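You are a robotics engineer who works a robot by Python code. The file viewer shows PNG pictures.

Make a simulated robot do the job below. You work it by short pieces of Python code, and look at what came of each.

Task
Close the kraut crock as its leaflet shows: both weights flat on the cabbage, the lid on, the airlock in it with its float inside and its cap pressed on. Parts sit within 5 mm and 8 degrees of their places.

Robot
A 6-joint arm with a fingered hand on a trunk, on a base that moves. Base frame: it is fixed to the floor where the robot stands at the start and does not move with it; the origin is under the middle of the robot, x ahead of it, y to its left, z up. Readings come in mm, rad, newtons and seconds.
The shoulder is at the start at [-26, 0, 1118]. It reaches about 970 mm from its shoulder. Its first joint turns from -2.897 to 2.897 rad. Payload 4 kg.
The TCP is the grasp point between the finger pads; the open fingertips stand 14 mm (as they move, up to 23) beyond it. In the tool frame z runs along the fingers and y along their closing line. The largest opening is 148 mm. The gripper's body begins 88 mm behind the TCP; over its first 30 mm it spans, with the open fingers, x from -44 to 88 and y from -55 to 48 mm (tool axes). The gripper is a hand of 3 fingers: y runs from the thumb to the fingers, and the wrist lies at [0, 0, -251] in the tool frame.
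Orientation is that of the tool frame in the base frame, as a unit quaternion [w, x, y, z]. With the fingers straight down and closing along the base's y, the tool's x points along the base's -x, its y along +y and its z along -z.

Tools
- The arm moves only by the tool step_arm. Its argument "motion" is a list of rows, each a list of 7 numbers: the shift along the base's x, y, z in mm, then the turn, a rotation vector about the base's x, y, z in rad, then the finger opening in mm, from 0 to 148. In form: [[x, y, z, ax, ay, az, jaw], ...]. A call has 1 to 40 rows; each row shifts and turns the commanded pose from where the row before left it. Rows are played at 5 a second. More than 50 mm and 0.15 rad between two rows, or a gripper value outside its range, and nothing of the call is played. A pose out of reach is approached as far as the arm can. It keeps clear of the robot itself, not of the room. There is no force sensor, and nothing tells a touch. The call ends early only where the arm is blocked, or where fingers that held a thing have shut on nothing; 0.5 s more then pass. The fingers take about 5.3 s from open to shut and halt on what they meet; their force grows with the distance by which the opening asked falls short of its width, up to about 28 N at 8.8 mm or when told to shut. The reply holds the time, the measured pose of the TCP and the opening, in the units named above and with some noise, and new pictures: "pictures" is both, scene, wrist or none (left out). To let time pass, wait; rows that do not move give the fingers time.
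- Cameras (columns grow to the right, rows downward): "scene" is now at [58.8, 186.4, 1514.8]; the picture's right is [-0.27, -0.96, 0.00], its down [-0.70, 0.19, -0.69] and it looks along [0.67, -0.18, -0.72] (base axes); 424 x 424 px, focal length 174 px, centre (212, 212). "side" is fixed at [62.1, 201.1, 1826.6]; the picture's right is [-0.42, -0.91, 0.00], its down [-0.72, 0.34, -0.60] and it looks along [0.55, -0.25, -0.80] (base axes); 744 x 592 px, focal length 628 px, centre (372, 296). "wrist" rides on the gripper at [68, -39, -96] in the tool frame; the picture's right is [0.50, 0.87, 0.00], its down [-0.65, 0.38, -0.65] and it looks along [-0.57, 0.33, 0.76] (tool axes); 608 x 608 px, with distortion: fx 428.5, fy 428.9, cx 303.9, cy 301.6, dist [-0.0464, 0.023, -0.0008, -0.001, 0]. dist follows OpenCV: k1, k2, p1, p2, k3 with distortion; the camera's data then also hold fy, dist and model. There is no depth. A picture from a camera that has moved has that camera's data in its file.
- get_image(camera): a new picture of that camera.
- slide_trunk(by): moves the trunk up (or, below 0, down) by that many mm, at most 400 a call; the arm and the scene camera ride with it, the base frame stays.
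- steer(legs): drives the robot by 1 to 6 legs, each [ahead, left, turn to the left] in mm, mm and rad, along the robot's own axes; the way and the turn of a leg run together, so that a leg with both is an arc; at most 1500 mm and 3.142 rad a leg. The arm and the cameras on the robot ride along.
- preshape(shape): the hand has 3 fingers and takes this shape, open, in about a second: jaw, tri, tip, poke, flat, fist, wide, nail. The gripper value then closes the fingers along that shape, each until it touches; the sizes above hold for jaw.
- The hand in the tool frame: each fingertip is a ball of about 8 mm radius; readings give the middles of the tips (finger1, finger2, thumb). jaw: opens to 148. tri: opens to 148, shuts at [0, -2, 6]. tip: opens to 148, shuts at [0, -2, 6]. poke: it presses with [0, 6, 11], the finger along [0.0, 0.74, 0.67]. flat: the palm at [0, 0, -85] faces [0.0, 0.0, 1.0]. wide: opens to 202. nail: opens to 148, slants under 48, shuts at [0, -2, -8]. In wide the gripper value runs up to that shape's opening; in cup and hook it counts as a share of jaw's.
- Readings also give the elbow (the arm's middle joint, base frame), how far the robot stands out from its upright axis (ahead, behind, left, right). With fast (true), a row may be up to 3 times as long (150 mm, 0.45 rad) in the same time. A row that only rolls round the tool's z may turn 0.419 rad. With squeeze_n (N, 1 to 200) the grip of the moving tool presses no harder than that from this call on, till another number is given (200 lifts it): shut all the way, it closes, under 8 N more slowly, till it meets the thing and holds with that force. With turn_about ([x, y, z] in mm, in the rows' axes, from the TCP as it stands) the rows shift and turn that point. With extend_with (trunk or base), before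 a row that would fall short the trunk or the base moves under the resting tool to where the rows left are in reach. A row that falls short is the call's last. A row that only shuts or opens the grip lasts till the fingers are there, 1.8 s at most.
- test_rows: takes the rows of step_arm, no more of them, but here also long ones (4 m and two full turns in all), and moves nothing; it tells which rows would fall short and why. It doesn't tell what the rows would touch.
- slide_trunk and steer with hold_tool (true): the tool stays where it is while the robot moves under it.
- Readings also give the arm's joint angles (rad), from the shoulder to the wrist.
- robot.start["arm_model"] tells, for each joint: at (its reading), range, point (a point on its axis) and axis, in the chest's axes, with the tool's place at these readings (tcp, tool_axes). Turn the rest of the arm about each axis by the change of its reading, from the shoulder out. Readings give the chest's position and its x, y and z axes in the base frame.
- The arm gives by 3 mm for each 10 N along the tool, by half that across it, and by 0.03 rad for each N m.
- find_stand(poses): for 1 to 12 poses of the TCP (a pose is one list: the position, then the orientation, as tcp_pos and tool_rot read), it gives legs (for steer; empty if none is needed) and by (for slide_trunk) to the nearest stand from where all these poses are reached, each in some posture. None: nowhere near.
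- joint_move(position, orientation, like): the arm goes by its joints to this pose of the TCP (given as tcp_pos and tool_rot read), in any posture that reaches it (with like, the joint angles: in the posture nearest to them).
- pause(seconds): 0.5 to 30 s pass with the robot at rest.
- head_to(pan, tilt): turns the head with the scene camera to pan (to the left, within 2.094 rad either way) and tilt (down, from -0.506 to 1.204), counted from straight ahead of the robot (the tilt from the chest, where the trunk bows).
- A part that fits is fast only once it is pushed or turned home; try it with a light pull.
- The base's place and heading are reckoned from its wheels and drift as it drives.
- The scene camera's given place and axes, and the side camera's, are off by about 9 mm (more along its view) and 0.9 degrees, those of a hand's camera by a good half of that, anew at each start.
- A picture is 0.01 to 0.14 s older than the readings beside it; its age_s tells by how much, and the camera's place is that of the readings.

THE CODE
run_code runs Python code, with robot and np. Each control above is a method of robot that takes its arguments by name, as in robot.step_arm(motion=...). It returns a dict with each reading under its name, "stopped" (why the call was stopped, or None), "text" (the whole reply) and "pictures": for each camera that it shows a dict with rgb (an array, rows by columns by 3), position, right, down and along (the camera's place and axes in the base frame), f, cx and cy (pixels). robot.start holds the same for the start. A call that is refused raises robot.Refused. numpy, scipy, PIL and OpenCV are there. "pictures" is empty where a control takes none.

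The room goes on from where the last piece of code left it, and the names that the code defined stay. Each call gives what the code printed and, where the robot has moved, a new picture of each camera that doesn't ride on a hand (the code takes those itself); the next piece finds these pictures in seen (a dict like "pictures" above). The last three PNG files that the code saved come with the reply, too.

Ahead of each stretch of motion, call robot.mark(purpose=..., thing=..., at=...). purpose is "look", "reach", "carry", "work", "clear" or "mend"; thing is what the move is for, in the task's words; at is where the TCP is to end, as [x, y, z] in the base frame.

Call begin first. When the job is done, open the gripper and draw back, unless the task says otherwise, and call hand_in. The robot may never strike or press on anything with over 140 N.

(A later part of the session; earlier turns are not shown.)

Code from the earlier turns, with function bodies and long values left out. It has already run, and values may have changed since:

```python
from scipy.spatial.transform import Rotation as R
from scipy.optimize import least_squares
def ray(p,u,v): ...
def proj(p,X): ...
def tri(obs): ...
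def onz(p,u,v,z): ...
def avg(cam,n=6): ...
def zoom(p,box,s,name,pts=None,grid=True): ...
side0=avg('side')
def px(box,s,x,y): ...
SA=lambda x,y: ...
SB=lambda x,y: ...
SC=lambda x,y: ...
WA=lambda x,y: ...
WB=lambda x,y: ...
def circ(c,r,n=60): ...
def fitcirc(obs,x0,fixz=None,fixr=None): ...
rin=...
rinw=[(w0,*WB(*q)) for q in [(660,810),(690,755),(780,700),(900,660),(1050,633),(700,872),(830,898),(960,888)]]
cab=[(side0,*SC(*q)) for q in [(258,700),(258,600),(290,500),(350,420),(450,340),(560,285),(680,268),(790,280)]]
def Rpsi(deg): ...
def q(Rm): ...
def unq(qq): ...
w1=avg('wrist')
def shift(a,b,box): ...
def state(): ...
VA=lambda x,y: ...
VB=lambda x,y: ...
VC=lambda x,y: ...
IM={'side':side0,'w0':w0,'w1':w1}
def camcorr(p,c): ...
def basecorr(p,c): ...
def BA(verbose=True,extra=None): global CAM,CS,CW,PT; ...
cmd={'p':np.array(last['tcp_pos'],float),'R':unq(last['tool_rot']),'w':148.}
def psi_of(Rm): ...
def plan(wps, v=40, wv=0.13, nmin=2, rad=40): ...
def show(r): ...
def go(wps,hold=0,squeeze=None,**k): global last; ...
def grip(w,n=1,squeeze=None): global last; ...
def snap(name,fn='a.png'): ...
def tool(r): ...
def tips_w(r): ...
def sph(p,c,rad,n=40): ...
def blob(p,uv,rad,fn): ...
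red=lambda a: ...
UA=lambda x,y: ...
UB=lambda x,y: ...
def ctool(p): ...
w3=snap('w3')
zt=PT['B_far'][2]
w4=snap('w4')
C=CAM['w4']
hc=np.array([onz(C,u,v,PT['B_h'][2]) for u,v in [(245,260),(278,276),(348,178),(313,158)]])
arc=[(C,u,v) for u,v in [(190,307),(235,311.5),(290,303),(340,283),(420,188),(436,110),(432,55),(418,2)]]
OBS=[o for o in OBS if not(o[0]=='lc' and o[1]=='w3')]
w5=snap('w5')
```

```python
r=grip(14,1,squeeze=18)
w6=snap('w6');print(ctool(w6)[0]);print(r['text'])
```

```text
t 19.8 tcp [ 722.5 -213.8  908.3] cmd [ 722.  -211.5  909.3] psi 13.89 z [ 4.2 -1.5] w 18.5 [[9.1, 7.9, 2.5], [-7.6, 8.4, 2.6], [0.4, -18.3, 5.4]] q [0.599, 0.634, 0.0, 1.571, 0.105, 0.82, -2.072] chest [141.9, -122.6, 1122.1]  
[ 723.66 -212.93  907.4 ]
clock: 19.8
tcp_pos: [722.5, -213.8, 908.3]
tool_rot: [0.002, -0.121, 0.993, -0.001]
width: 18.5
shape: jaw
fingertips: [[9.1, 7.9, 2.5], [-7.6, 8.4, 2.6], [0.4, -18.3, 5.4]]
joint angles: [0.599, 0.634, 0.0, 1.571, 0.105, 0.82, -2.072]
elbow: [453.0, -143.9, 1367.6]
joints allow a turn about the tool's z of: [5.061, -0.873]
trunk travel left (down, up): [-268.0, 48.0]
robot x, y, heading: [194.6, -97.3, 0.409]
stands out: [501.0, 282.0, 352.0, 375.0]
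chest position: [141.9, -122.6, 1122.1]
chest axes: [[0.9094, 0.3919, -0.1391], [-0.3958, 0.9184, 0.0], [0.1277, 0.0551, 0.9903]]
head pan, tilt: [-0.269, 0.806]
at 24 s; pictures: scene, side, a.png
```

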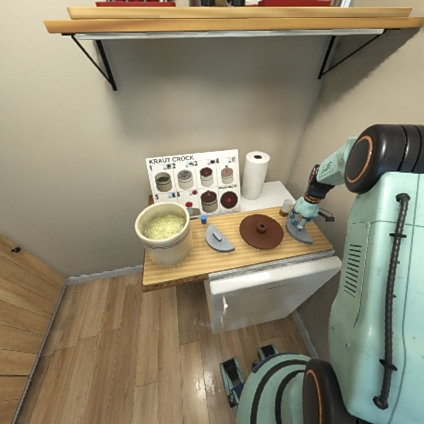

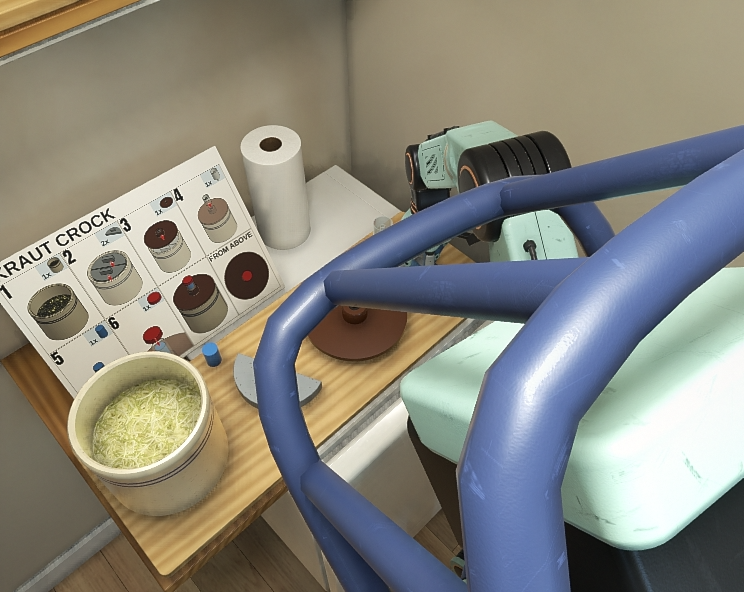

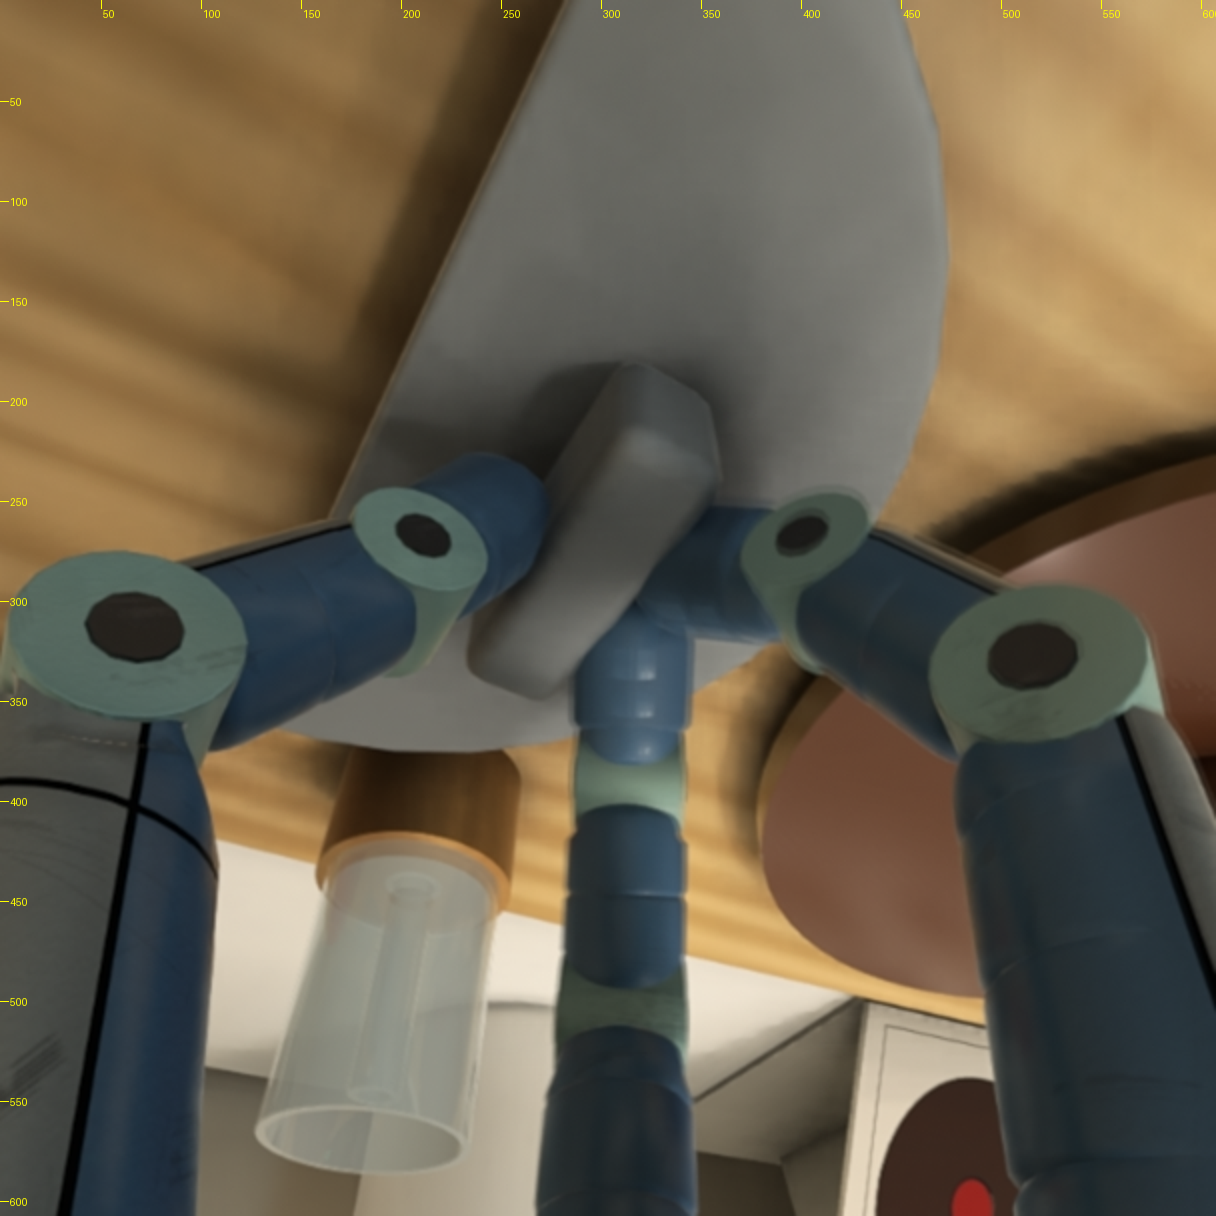

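```python
robot.mark(purpose='carry',thing='first weight',at=[600,335,1010])
r=go([([720.0,-209.5,942],Rpsi(13.7),14)],v=12)
w7=snap('w7');print(ctool(w7)[0])
```

```text
t 25.3 tcp [ 721.2 -211.9  942.4] cmd [ 720.  -209.5  942. ] psi 13.89 z [1.7 2.2] w 18.1 [[8.1, 6.4, 2.9], [-5.8, 6.6, 3.1], [0.0, -18.4, 6.6]] q [0.602, 0.578, 0.0, 1.566, 0.103, 0.885, -2.068] chest [142.1, -122.8, 1122.1]  
[ 722.6  -211.03  942.65]
at 25 s; pictures: scene, side, a.png
```

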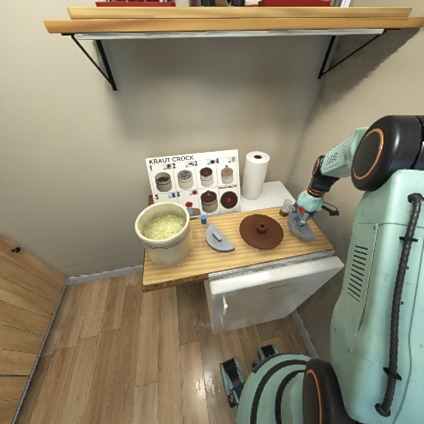

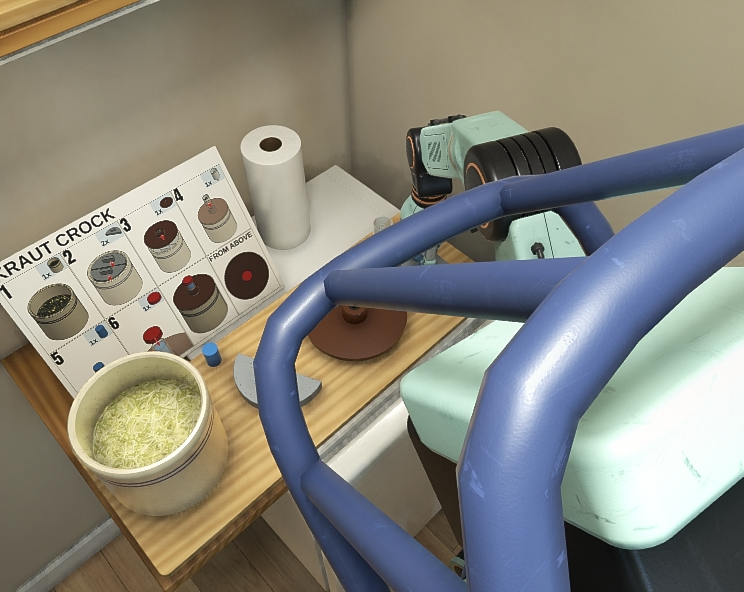

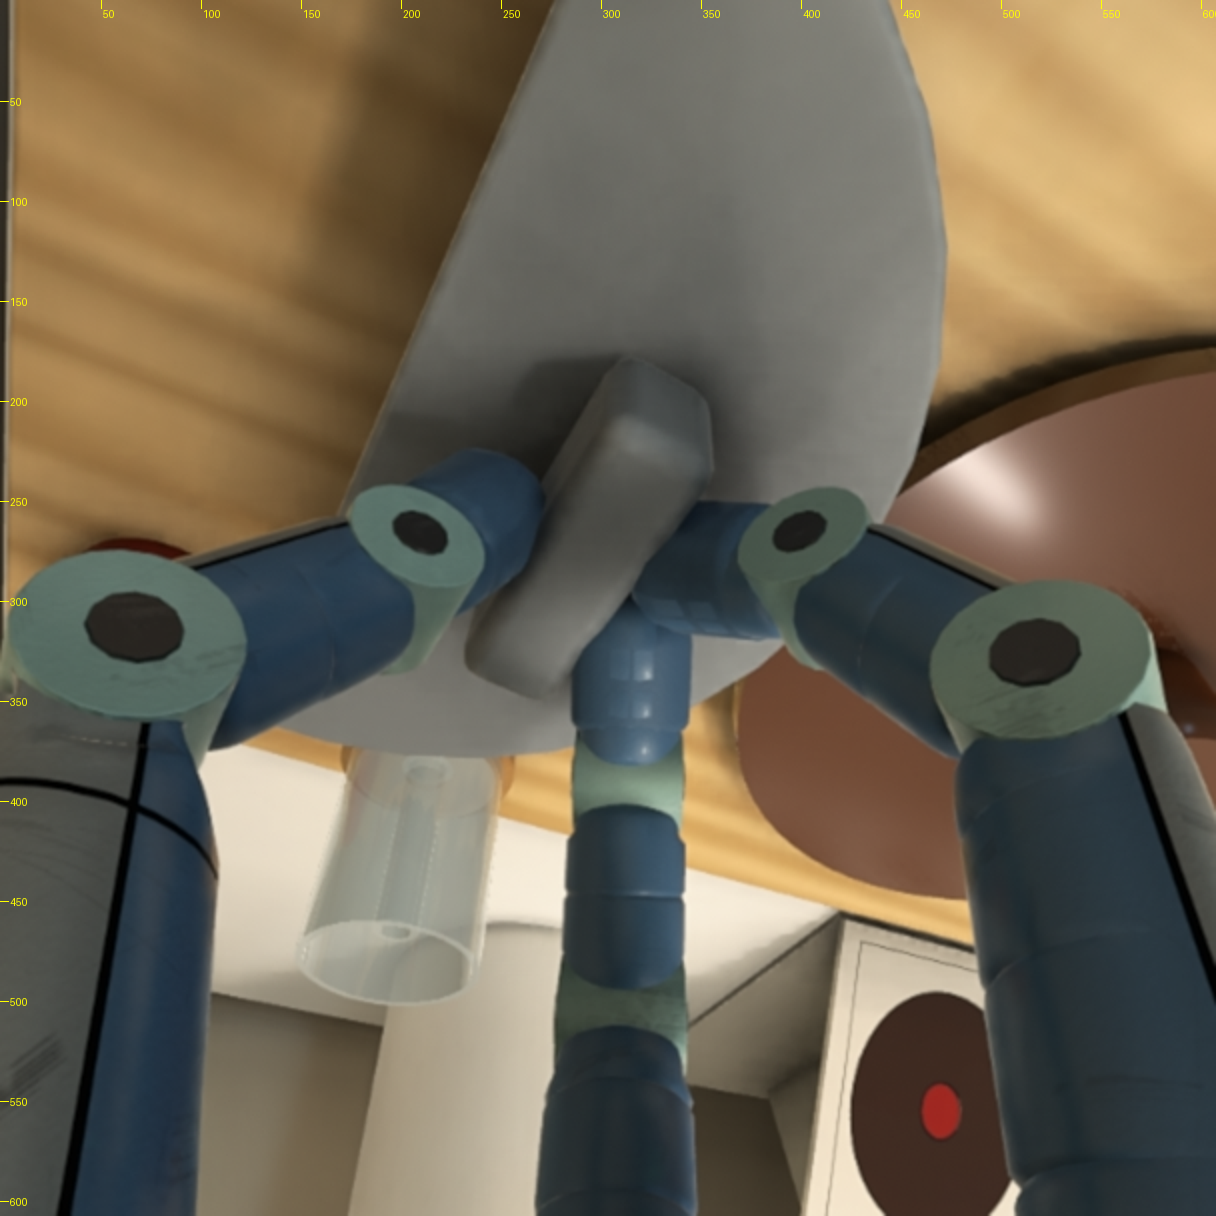

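```python
OBS.append(('dot','w7',*blob(w7,(470,555),20,red),.25))
s=BA(False)
RIN={'side':[o[1:] for o in rin],'w0':[o[1:] for o in rinw],'w1':[VC(*q_) for q_ in [(292,915),(330,835),(450,750),(620,682),(780,655),(900,654),(330,995),(450,1035),(600,1040),(760,1012)]]}
ob=[(CAM[k],*uv) for k in RIN for uv in RIN[k]]
x,e=fitcirc(ob,[560,320,1040,86]);print(x,e)
print([round(np.linalg.norm(onz(*o,x[2])[:2]-x[:2]),1) for o in ob])
cabo=[(CAM['side'],*o[1:]) for o in cab]+[(CAM['w1'],*VC(*q_)) for q_ in [(380,815),(480,824),(600,808),(720,765),(820,705)]]
def oncyl(p,u,v,c,rr,far=True):
    o,d=ray(p,u,v);e=o[:2]-c[:2];a=d[:2]@d[:2];b=e@d[:2];cc=e@e-rr*rr;t=(-b+(1 if far else -1)*np.sqrt(max(b*b-a*cc,0)))/a;return o+t*d
print([round(oncyl(*o,x,x[3])[2],1) for o in cabo])
zoom(side0,(50,335,250,530),6,'a.png',proj(CAM['side'],circ(x[:3],x[3])))
zoom(w1,(440,300,608,490),6,'b.png',proj(CAM['w1'],circ(x[:3],x[3])))
CR=x
```

```text
[ 575.61  325.05 1039.22   85.56] 1.0769609659276955
[np.float64(86.3), np.float64(86.1), np.float64(85.8), np.float64(86.8), np.float64(86.2), np.float64(85.2), np.float64(84.9), np.float64(86.8), np.float64(87.7), np.float64(87.6), np.float64(85.5), np.float64(85.6), np.float64(85.8), np.float64(86.0), np.float64(85.6), np.float64(86.2), np.float64(87.5), np.float64(85.3), np.float64(83.0), np.float64(84.9), np.float64(85.2), np.float64(83.6), np.float64(83.6), np.float64(85.9), np.float64(86.1), np.float64(84.3), np.float64(84.5), np.float64(84.0), np.float64(84.8), np.float64(86.5), np.float64(84.8), np.float64(85.3), np.float64(85.8)]
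[np.float64(974.6), np.float64(975.5), np.float64(977.0), np.float64(975.2), np.float64(973.5), np.float64(974.9), np.float64(973.7), np.float64(976.6), np.float64(976.0), np.float64(977.4), np.float64(977.5), np.float64(976.2), np.float64(974.7)]
at 25 s; pictures: a.png, b.png
```

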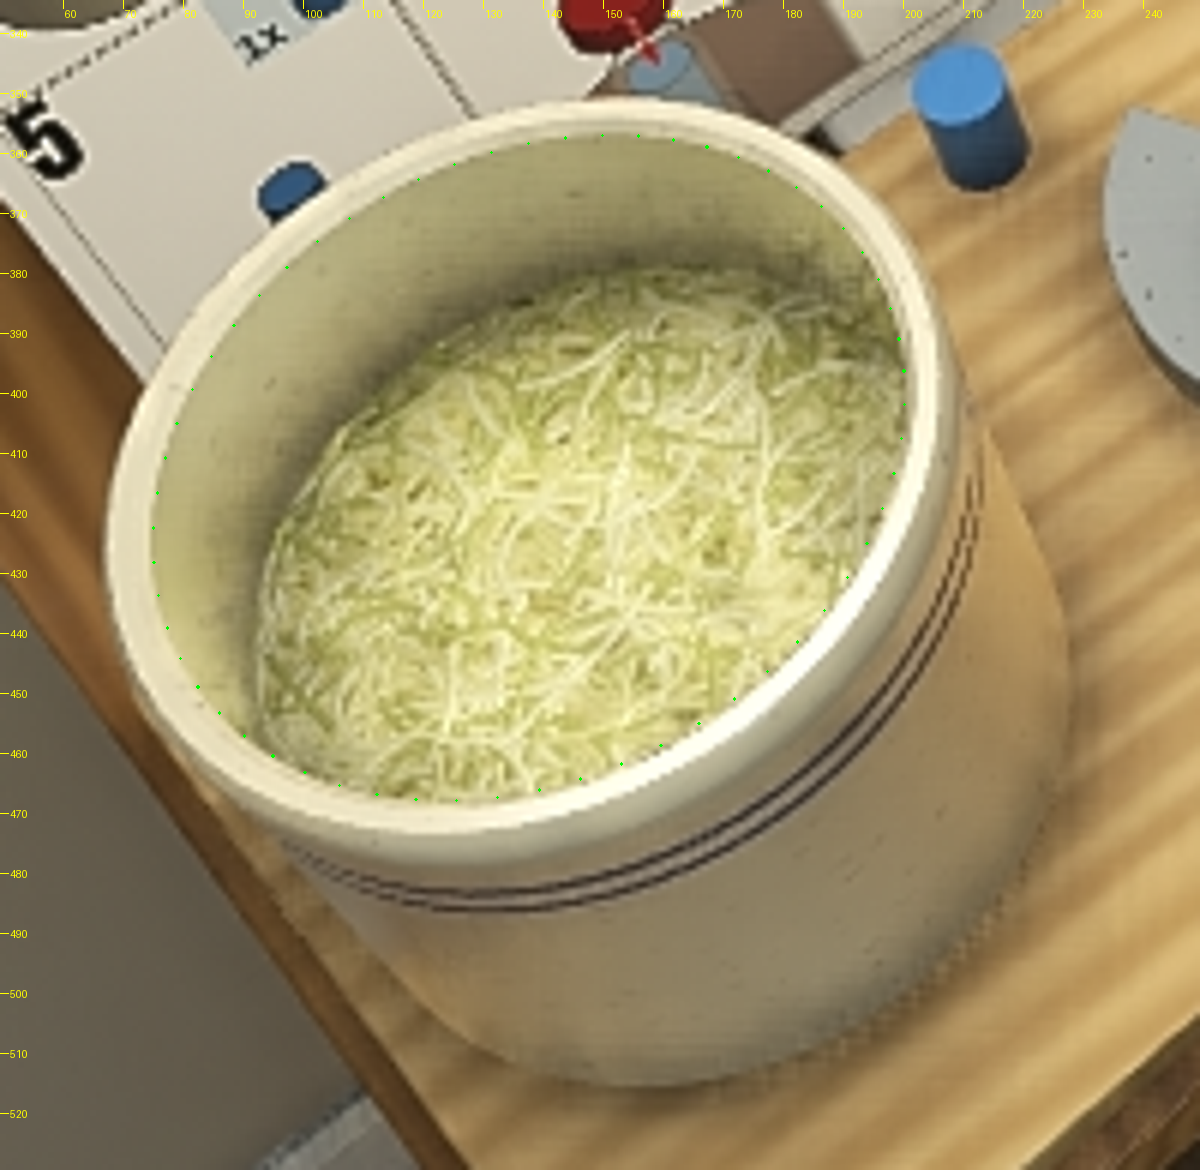

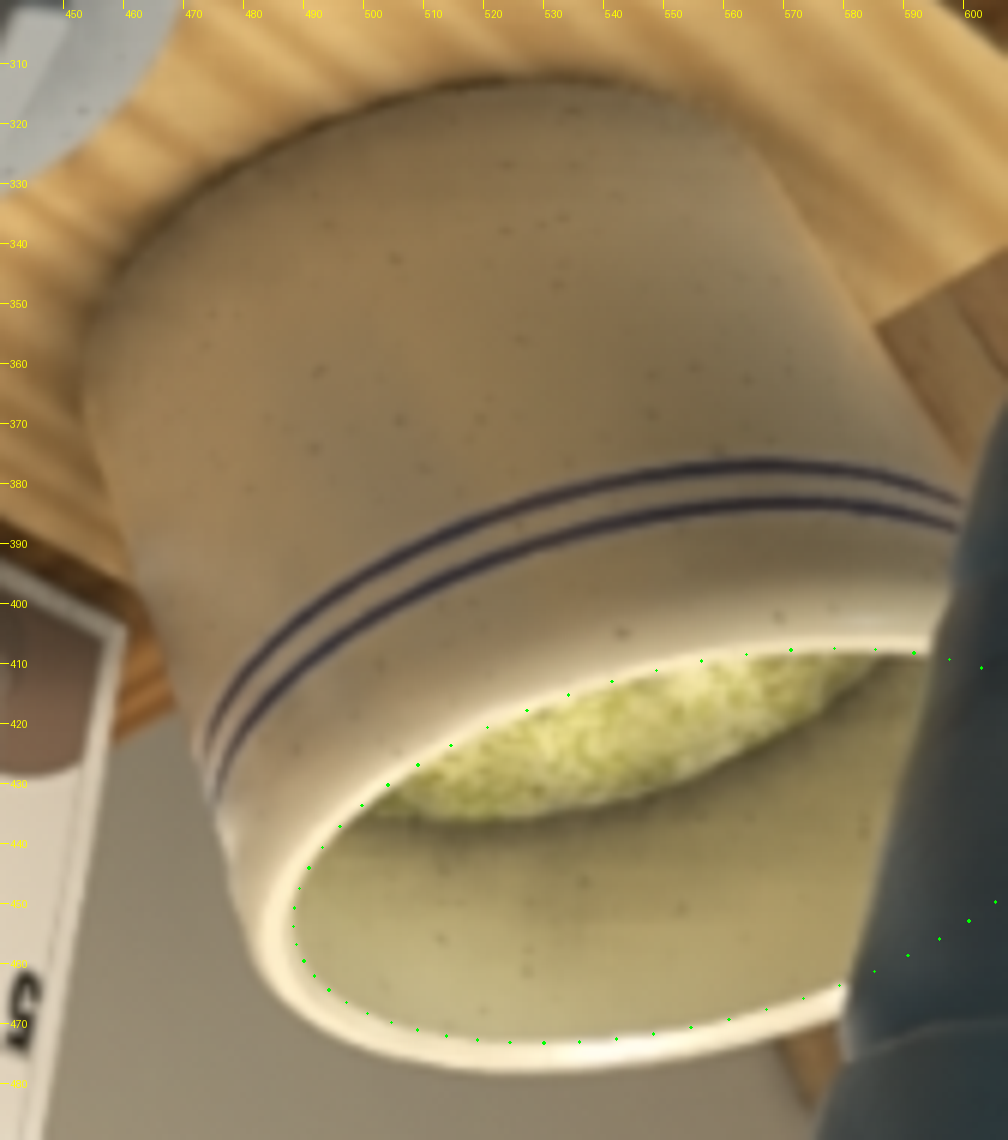

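```python
robot.mark(purpose='carry',thing='first weight',at=[614,339,1010])
r=go([([685,-185,1050],Rpsi(5),14),([625,170,1112],Rpsi(-48),14),([612.5,340,1112],Rpsi(-70),14),([612.5,340,1092],Rpsi(-70),14)],v=32,rad=60)
w8=snap('w8');print(ctool(w8)[0]);s8=avg('side');zoom(s8,(30,250,290,530),4.5,'b.png')
```

```text
t 30.2 tcp [ 612.2  339.6 1090.3] cmd [ 612.5  340.  1092. ] psi -70.21 z [-1.2 -1.6] w 18.0 [[8.1, 6.4, 2.9], [-6.8, 7.1, 3.0], [-0.5, -20.0, 6.1]] q [-0.41, 0.627, 0.0, 0.993, -0.056, 1.396, 0.475] chest [142.1, -122.3, 1122.1]  
[ 612.71  340.72 1092.07]
at 30 s; pictures: scene, side, a.png, b.png
```

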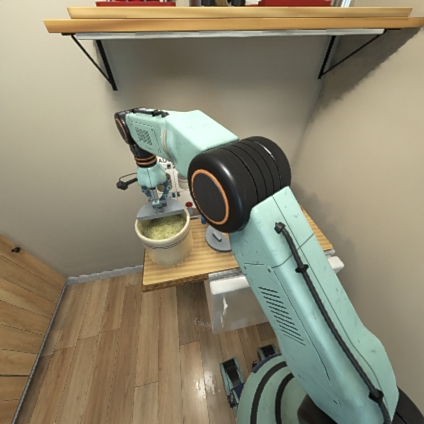

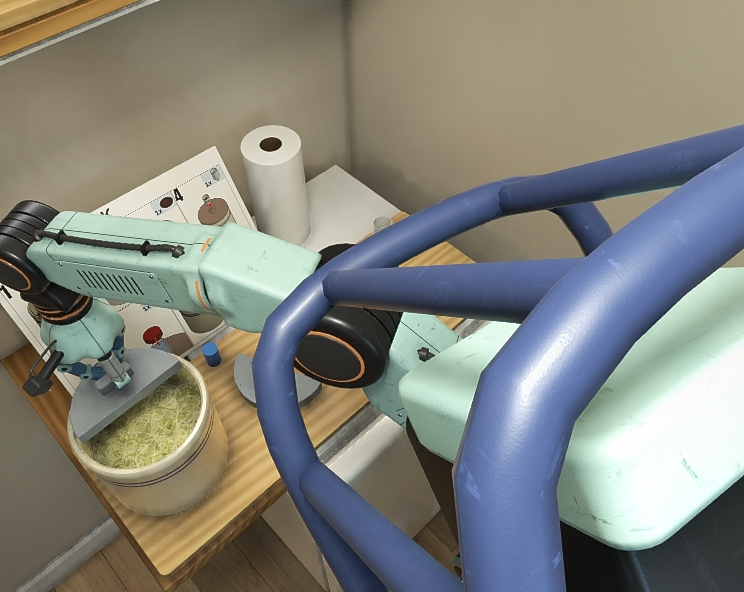

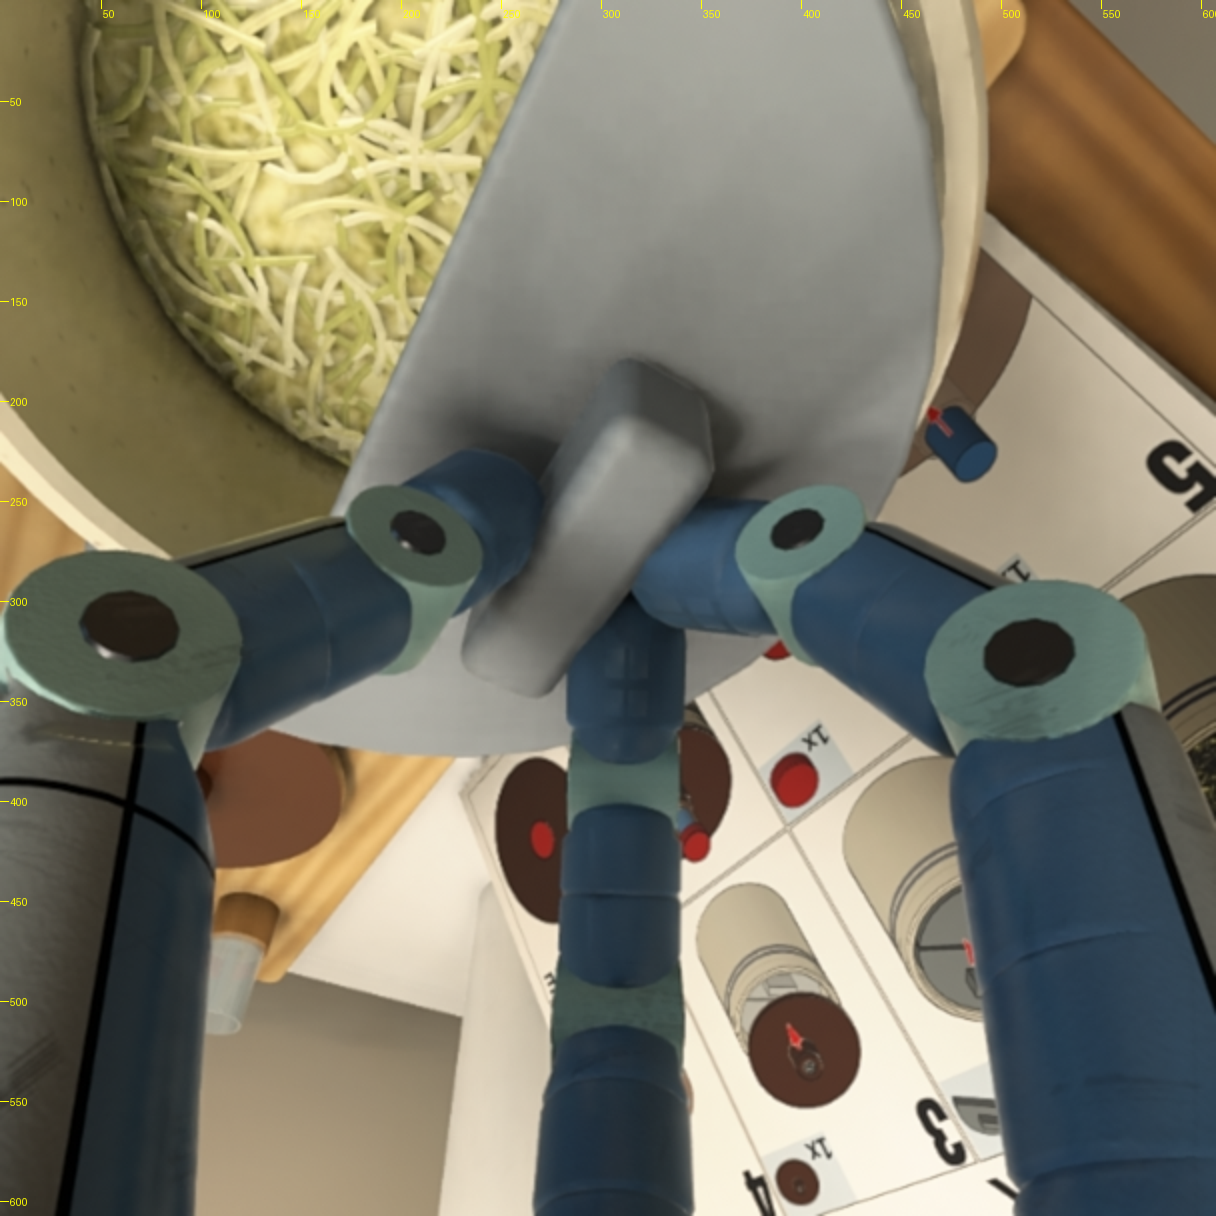

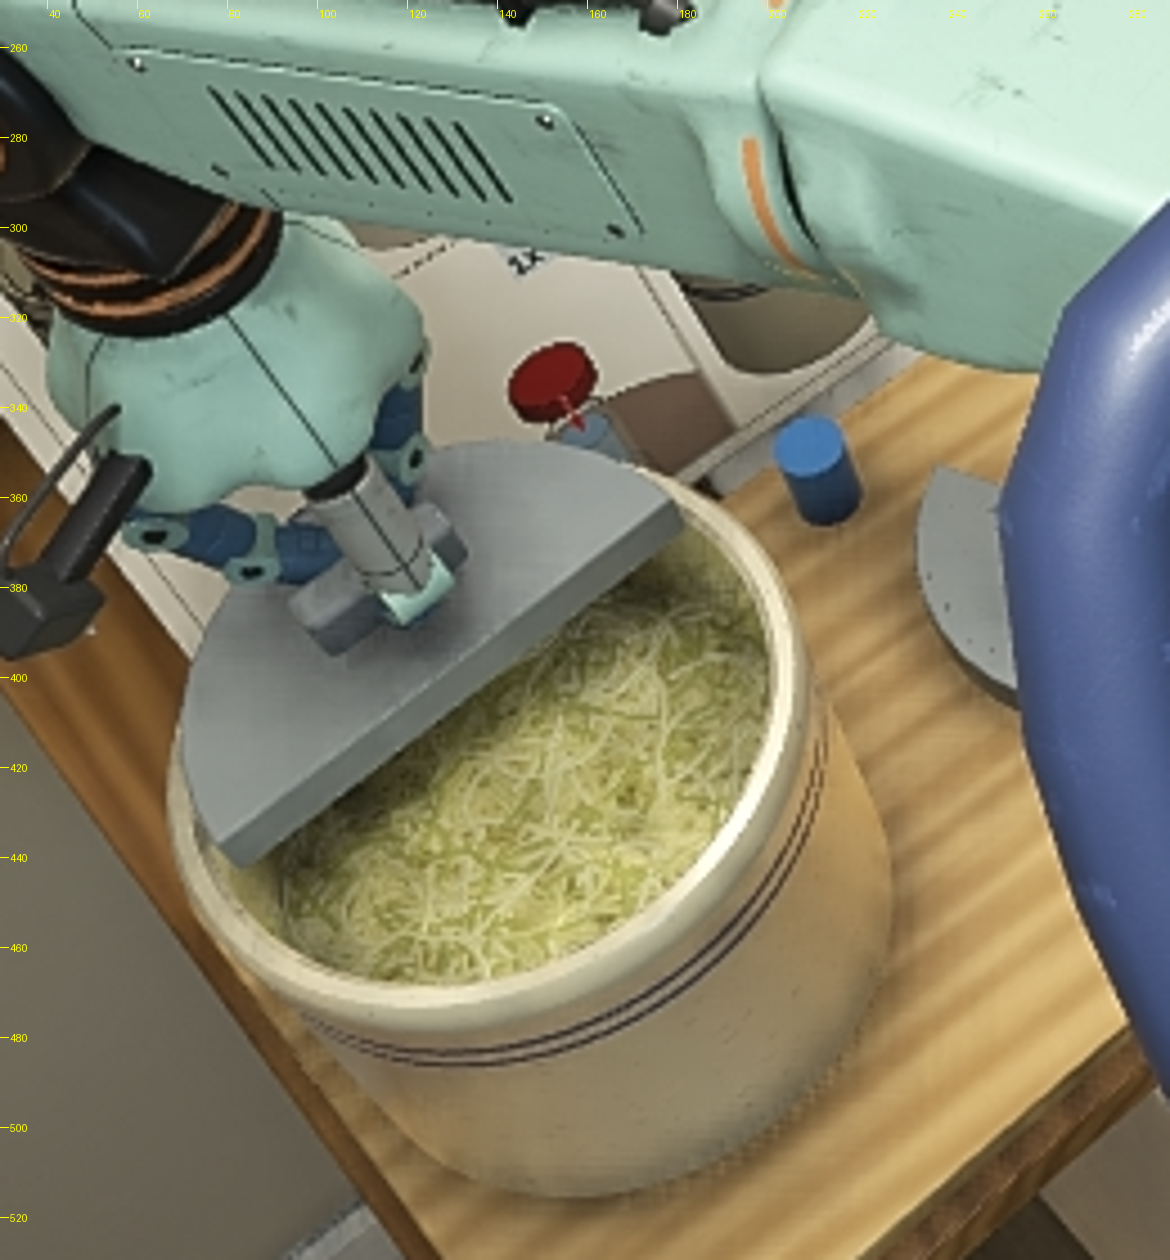

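```python
dark=lambda a:-a.mean(2)
blue=lambda a:a[...,2]-a[...,0]
def addblob(name,lst,fn,sd=.3):
    for k,uv,rad in lst:
        b=blob(IM[k],uv,rad,fn);b=blob(IM[k],b,rad,fn);OBS.append((name,k,*b,sd));print(name,k,np.array(b))
addblob('dot',[('w8',(271,419),13)],red)
addblob('cap1x',[('w8',(397,390),18),('w0',(415,485),9),('w1',(370,436),9),('side',(154,298),10)],lambda a:-a[...,1])
addblob('lid1x',[('w8',(399,591),14),('w0',(360,559),9),('w1',(308,509),0),('side',(166,202),9)][:2]+[('side',(166,202),9)],dark)
s=BA()
C=CAM['w8']
RIN['w8']=[(0,197),(40,238),(85,278)]
ob=[(CAM[k],*uv) for k in RIN for uv in RIN[k]]
x,e=fitcirc(ob,[560,320,1040,86]);print(x,e);CR=x
print([round(np.linalg.norm(onz(*o,x[2])[:2]-x[:2]),1) for o in ob[-3:]])
cab8=[(41,10),(42,55),(52,105),(75,150),(110,188),(145,215),(172,233)]
print([round(oncyl(C,*o,x,x[3])[2],1) for o in cab8])
pts=np.vstack([proj(C,circ(x[:3],x[3],200)),proj(C,circ(x[:3],x[3]+10.5,200)),proj(C,circ([x[0],x[1],976],x[3],200))])
zoom(w8,(0,0,520,300),2.6,'a.png',pts)
```

```text
dot w8 [270.72 419.4 ]
cap1x w8 [397.   389.15]
cap1x w0 [415.23 485.46]
cap1x w1 [369.94 436.33]
cap1x side [153.12 298.23]
lid1x w8 [397.76 591.04]
lid1x w0 [360.04 558.26]
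lid1x side [166.08 201.78]
cw [ -1.24  -0.94   1.03 -10.44   0.62  -9.94] [1.53 2.35 2.69 1.84 2.09 2.89]
cs [-0.18 -4.32 -4.34  5.89 -1.22  5.34] cb [ 1.54  2.76 -7.34] rms 0.4977222564113419 max 2.14607351109333
A_far [705.91 164.5  892.26] [0.96 1.37 3.41]
A_h [624.83 130.9  912.73] [0.99 1.43 3.41]
A_near [591.02  51.6  892.19] [1.   1.4  3.41]
B_far [ 807.66 -280.28  892.23] [1.57 1.05 3.41]
B_h [ 721.99 -265.12  912.74] [1.45 1.16 3.41]
B_near [ 651.09 -314.34  892.18] [1.56 1.34 3.42]
airtop [ 825.81 -177.99  952.44] [1.4  0.96 3.52]
cap [ 854.93 -248.83  882.04] [1.68 0.99 3.6 ]
cap1x [822.86 264.51 968.34] [0.87 0.97 3.42]
dot [845.53  96.75 916.51] [0.6  0.91 3.41]
float [723.08 207.36 908.9 ] [1.02 1.31 3.5 ]
fr [1117.33 -169.79  854.2 ] [4.63 1.74 4.41]
hole [695.57 -57.35 915.59] [1.05 1.15 3.46]
lc [833.6   39.93 867.43] [1.03 1.6  3.5 ]
ld [802.67 135.28 867.95] [0.99 1.92 3.53]
lid1x [ 916.94  188.11 1083.21] [0.85 0.88 3.41]
towel [ 979.79  -23.1  1085.65] [1.24 0.97 3.46]
[ 576.3   325.65 1038.99   85.49] 1.041559420446298
[np.float64(85.5), np.float64(83.7), np.float64(85.5)]
[np.float64(972.7), np.float64(974.6), np.float64(977.7), np.float64(977.5), np.float64(974.4), np.float64(973.2), np.float64(975.8)]
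at 30 s; pictures: a.png
```

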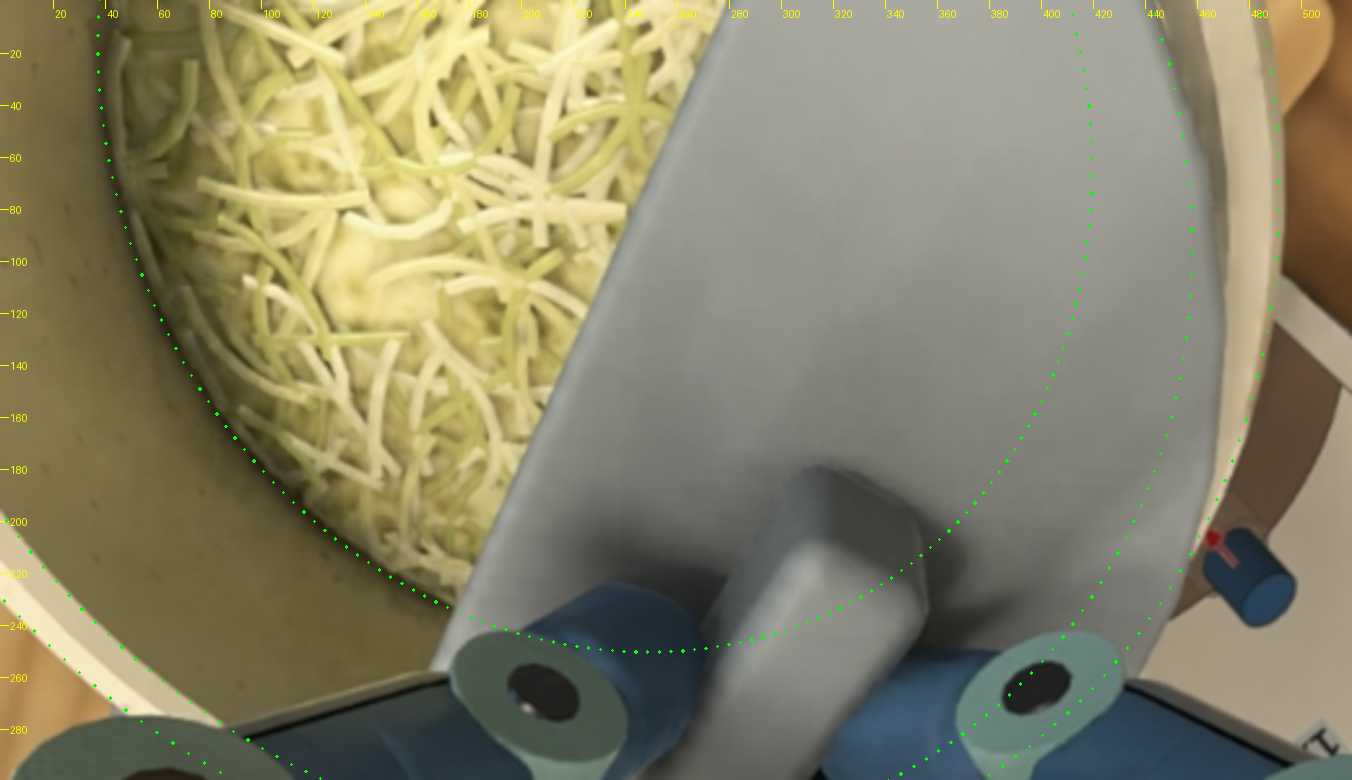

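```python
def fitweight(arc,edge,pts,x0,Rw=80.5,e0=3.0):
    def f(x):
        Rm=(R.from_euler('z',x[3],degrees=True)*R.from_rotvec([np.radians(x[4]),np.radians(x[5]),0])).as_matrix();res=[]
        def loc(p,u,v):
            o,d=ray(p,u,v);o=(o-x[:3])@Rm;d=d@Rm;return o-d*o[2]/d[2],abs(o[2]/d[2])/p['f']
        for o in arc: l,sc=loc(*o);res.append((np.hypot(*l[:2])-Rw)/sc)
        for o in edge: l,sc=loc(*o);res.append((l[1]-e0)/sc)
        for p,u,v,X in pts: res+=list(proj(p,x[:3]+Rm@np.array(X))[0]-[u,v])
        return res
    s=least_squares(f,x0);return s.x,np.std(s.fun),np.sqrt(np.diag(np.linalg.inv(s.jac.T@s.jac)))
Z=lambda x,y:px((0,0),2.6,x,y);S8=lambda x,y:px((30,250),4.5,x,y);Cs=CAM['side']
arc=[(C,*Z(*q_)) for q_ in [(1148,0),(1206,160),(1225,330),(1205,530),(1142,678)]]+[(C,u,v) for u,v in [(140,366),(190,375.5),(240,377.5),(280,374),(345,349),(375,330)]]+[(Cs,*S8(*q_)) for q_ in [(182,730),(200,640),(520,439),(620,463)]]
edge=[(C,*Z(*q_)) for q_ in [(725,0),(576,350),(432,668)]]
pts=[(Cs,*S8(219,848),(-80.4,3,0)),(Cs,*S8(673,497),(80.4,3,0)),(Cs,*S8(243,868),(-80.4,3,-18))]
x,e,sd=fitweight(arc,edge,pts,[576,326,1076,-70,0,0]);print(x,e,sd)
C6=camcorr(w5,CW)
arc=[(C6,u,v) for u,v in [(447,0),(468,65),(474,130),(465,205),(420,286),(335,352),(270,371),(220,375),(170,371)]];edge=[(C6,286,0),(C6,186,215)]
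print(fitweight(arc,edge,[(C6,122,357,(80.4,3,0))],[733,-251,893,13,0,0]),ctool(w5)[0])
```

```text
[ 574.03  325.36 1073.66  -69.12    2.28   -1.05] 0.819575574127538 [0.24 0.28 0.72 0.28 0.55 0.52]
(array([ 734.53, -251.3 ,  891.65,   14.  ,    0.14,    0.45]), np.float64(0.7224592467994478), array([0.44, 0.21, 1.12, 0.19, 0.72, 0.82])) [ 723.7  -211.66  908.14]
at 30 s; pictures: none, as the robot has not moved
```

```python
r=go([([614.8,340.3,1074],Rpsi(-70),14),([614.8,340.3,1009.5],Rpsi(-70),14)],v=12,rad=6)
w9=snap('w9');print(ctool(w9)[0]);s9=avg('side');zoom(s9,(50,335,250,530),6,'b.png')
```

```text
t 32.4 tcp [ 614.2  340.2 1012.9] cmd [ 614.8  340.3 1009.5] psi -70.21 z [-1.6  1.2] w 18.6 [[8.1, 6.4, 2.9], [-6.2, 7.4, 3.4], [0.2, -18.6, 5.6]] q [-0.4, 0.675, 0.0, 1.129, -0.056, 1.208, 0.475] chest [141.7, -122.8, 1122.2]  
[ 614.15  340.91 1013.6 ]
at 33 s; pictures: scene, side, a.png, b.png
```

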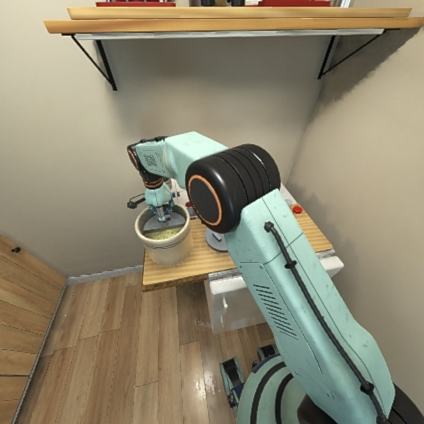

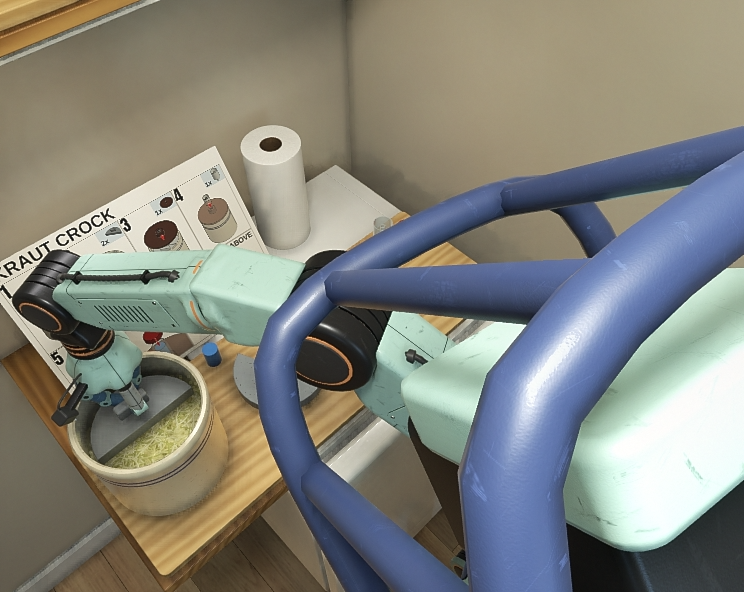

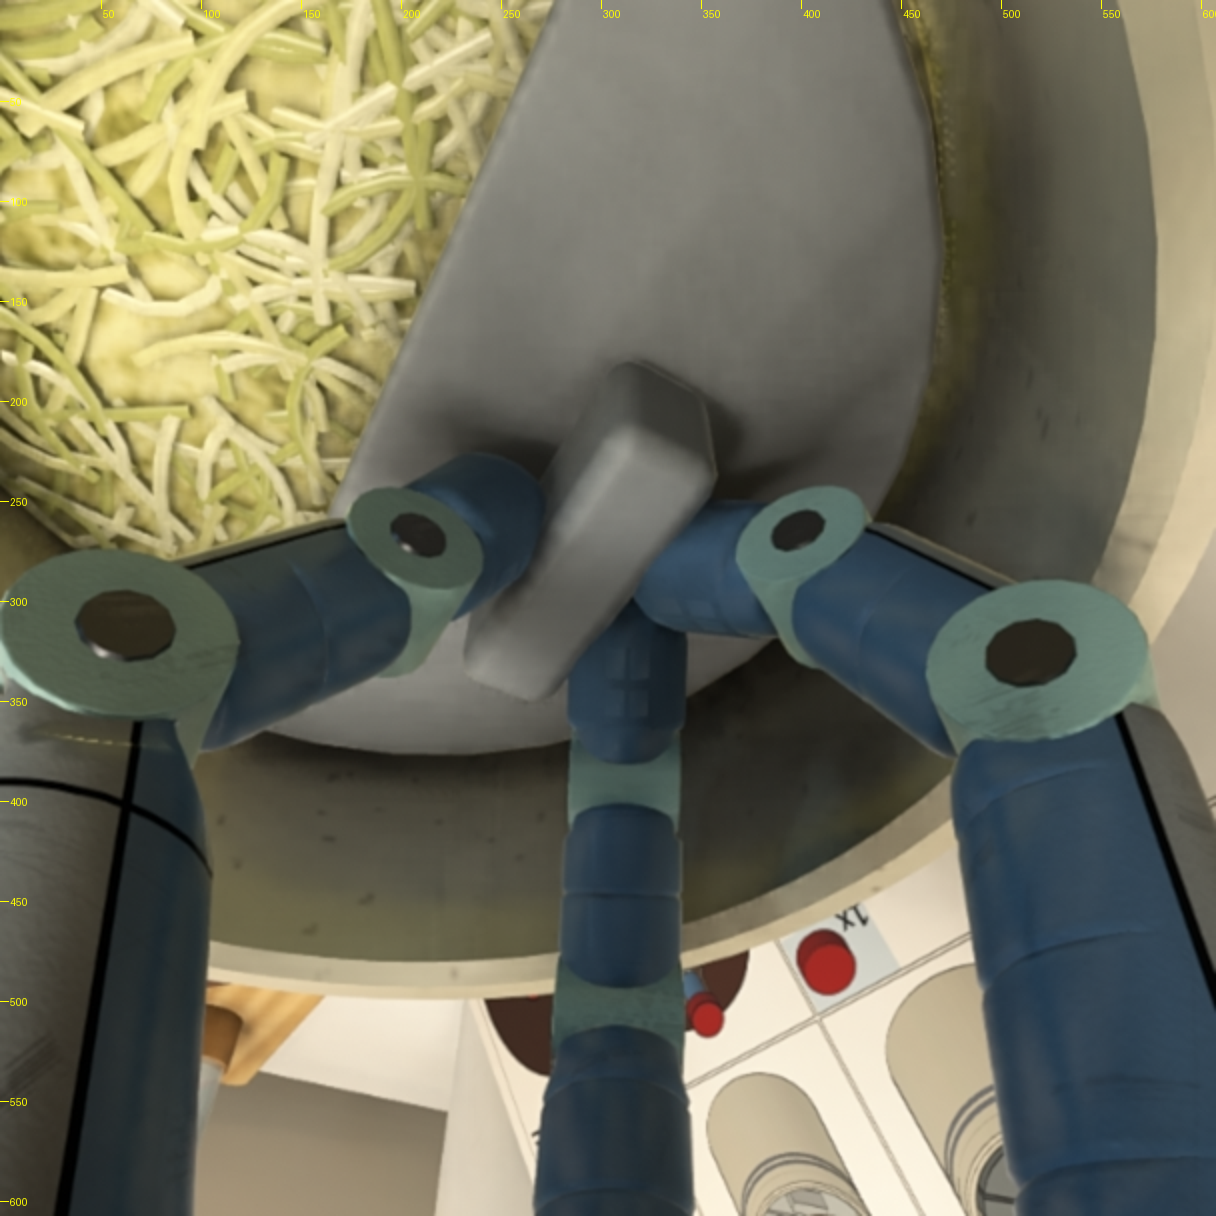

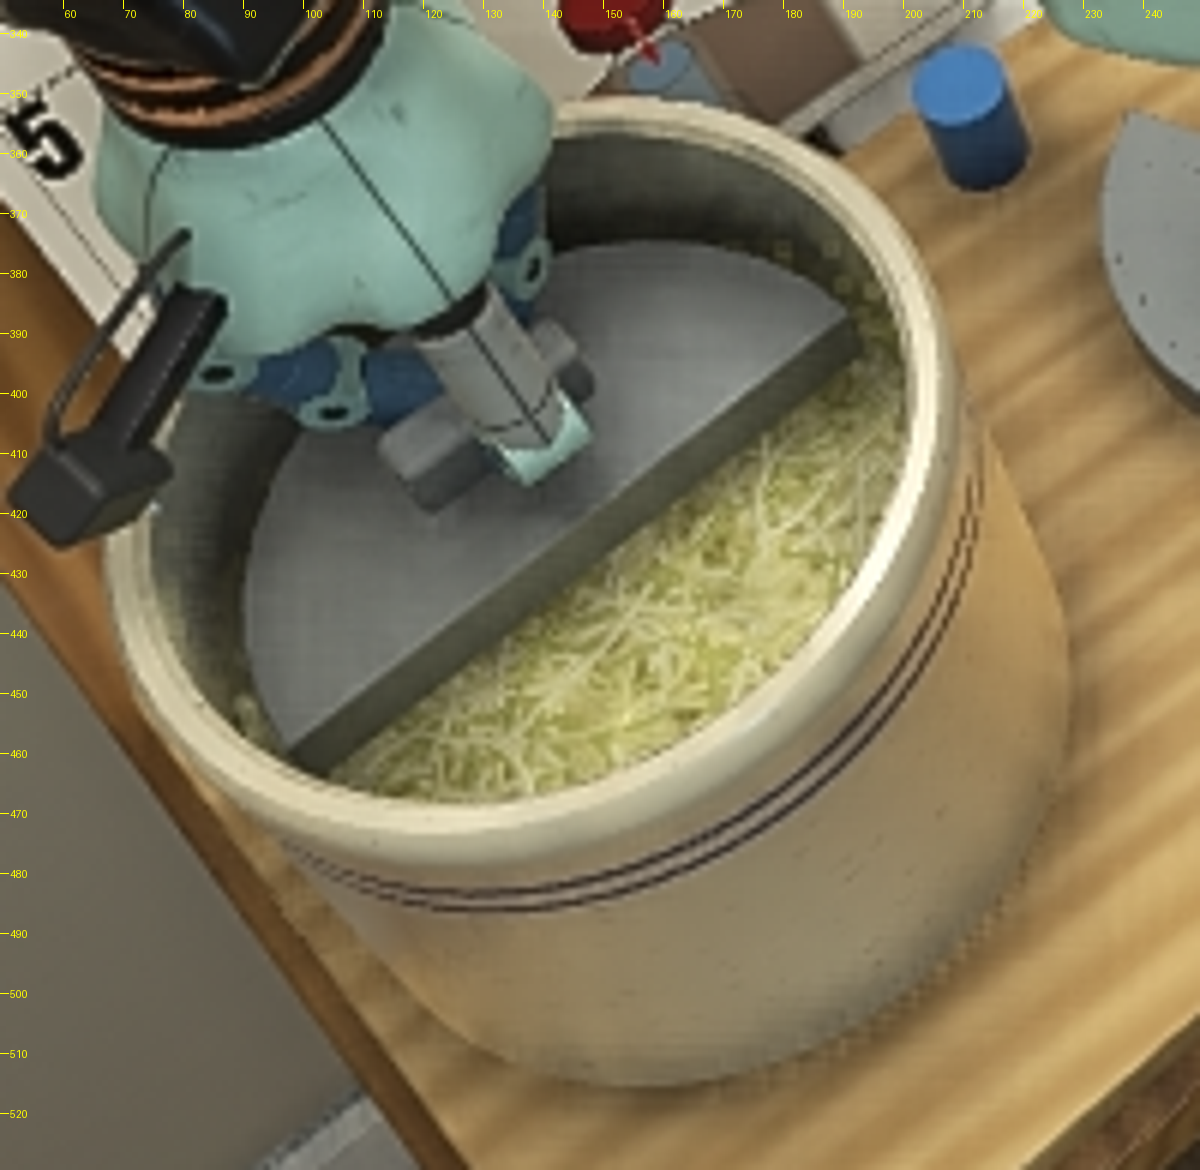

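```python
addblob('cap1x',[('w9',(413,481),22)],lambda a:-a[...,1])
s=BA(False);C=CAM['w9'];Cs=CAM['side']
RIN['w9']=[(562,0),(573,65),(578,130),(575,185),(562,240),(547,289),(472,382),(420,421),(345,459),(278,475),(215,481),(160,479),(108,470)]
ob=[(CAM[k],*uv) for k in RIN for uv in RIN[k]]
print(fitcirc(ob,[560,320,1040,86]),fitcirc(ob[-16:],[560,320,1040,86],fixz=1039),fitcirc(ob[-16:],[560,320,1040,86]))
arc=[(C,u,v) for u,v in [(443,0),(464,62),(471,128),(463,204),(440,260),(140,366),(190,375.5),(240,377),(280,372),(345,347),(375,328)]]+[(Cs,*SC(*q_)) for q_ in [(245,610),(270,480),(650,240),(780,268)]]
edge=[(C,278,0),(C,166,257)]
pts=[(Cs,*SC(287,751),(-80.4,3,0)),(Cs,*SC(848,312),(80.4,3,0))]
print(fitweight(arc,edge,pts,[576,326,996,-70,0,0]))
print(CW,PT['A_h'],PT['A_far'],PT['A_near'])
```

```text
cap1x w9 [413.11 479.73]
(array([ 576.21,  325.89, 1038.86,   85.46]), np.float64(1.0251017804915536)) (array([ 575.27,  326.23, 1039.  ,   85.45]), np.float64(0.7404646239387496)) (array([ 573.6 ,  327.36, 1040.73,   84.19]), np.float64(0.6590258422265723))
(array([575.44, 325.05, 997.64, -69.02,   0.33,   0.35]), np.float64(0.8289690930960643), array([0.27, 0.32, 0.82, 0.29, 0.56, 0.59]))
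[ -1.32  -0.86   1.12 -10.37   0.68  -9.85] [624.98 131.02 912.62] [706.06 164.62 892.15] [591.16  51.71 892.08]
at 33 s; pictures: none, as the robot has not moved
```

```python
robot.mark(purpose='clear',thing='first weight',at=[614,340,1090])
r=grip(34,1)
robot.mark(purpose='reach',thing='second weight',at=[622,135,908.5])
r=go([([613,339,1050],Rpsi(-70),34),([613,335,1095],Rpsi(-64),38),([622,140,1088],Rpsi(20),44),([622,135.3,990],Rpsi(44.5),44),([622,135.3,950],Rpsi(44.5),44)],v=32,rad=40)
w10=snap('w10');print(ctool(w10)[0]);s10=avg('side');zoom(s10,(50,335,250,530),6,'b.png')
```

```text
t 34.5 tcp [ 614.6  339.9 1009.1] cmd [ 614.8  340.3 1009.5] psi -70.05 z [1.1 1.6] w 34.1 [[21.7, 11.7, 6.8], [-20.7, 12.6, 6.1], [0.0, -24.7, 5.1]] q [-0.4, 0.677, 0.0, 1.136, -0.058, 1.201, 0.476] chest [141.8, -122.7, 1122.1]  
t 39.1 tcp [623.1 134.4 949. ] cmd [622.  135.3 950. ] psi 44.77 z [-1.5  3.7] w 43.1 [[26.4, 14.6, 6.8], [-26.4, 15.0, 5.8], [0.4, -30.0, 6.0]] q [-0.091, 0.442, 0.0, 1.751, -0.014, 0.808, -1.843] chest [141.8, -122.7, 1122.1]  
[622.89 134.66 951.14]
at 39 s; pictures: scene, side, a.png, b.png
```

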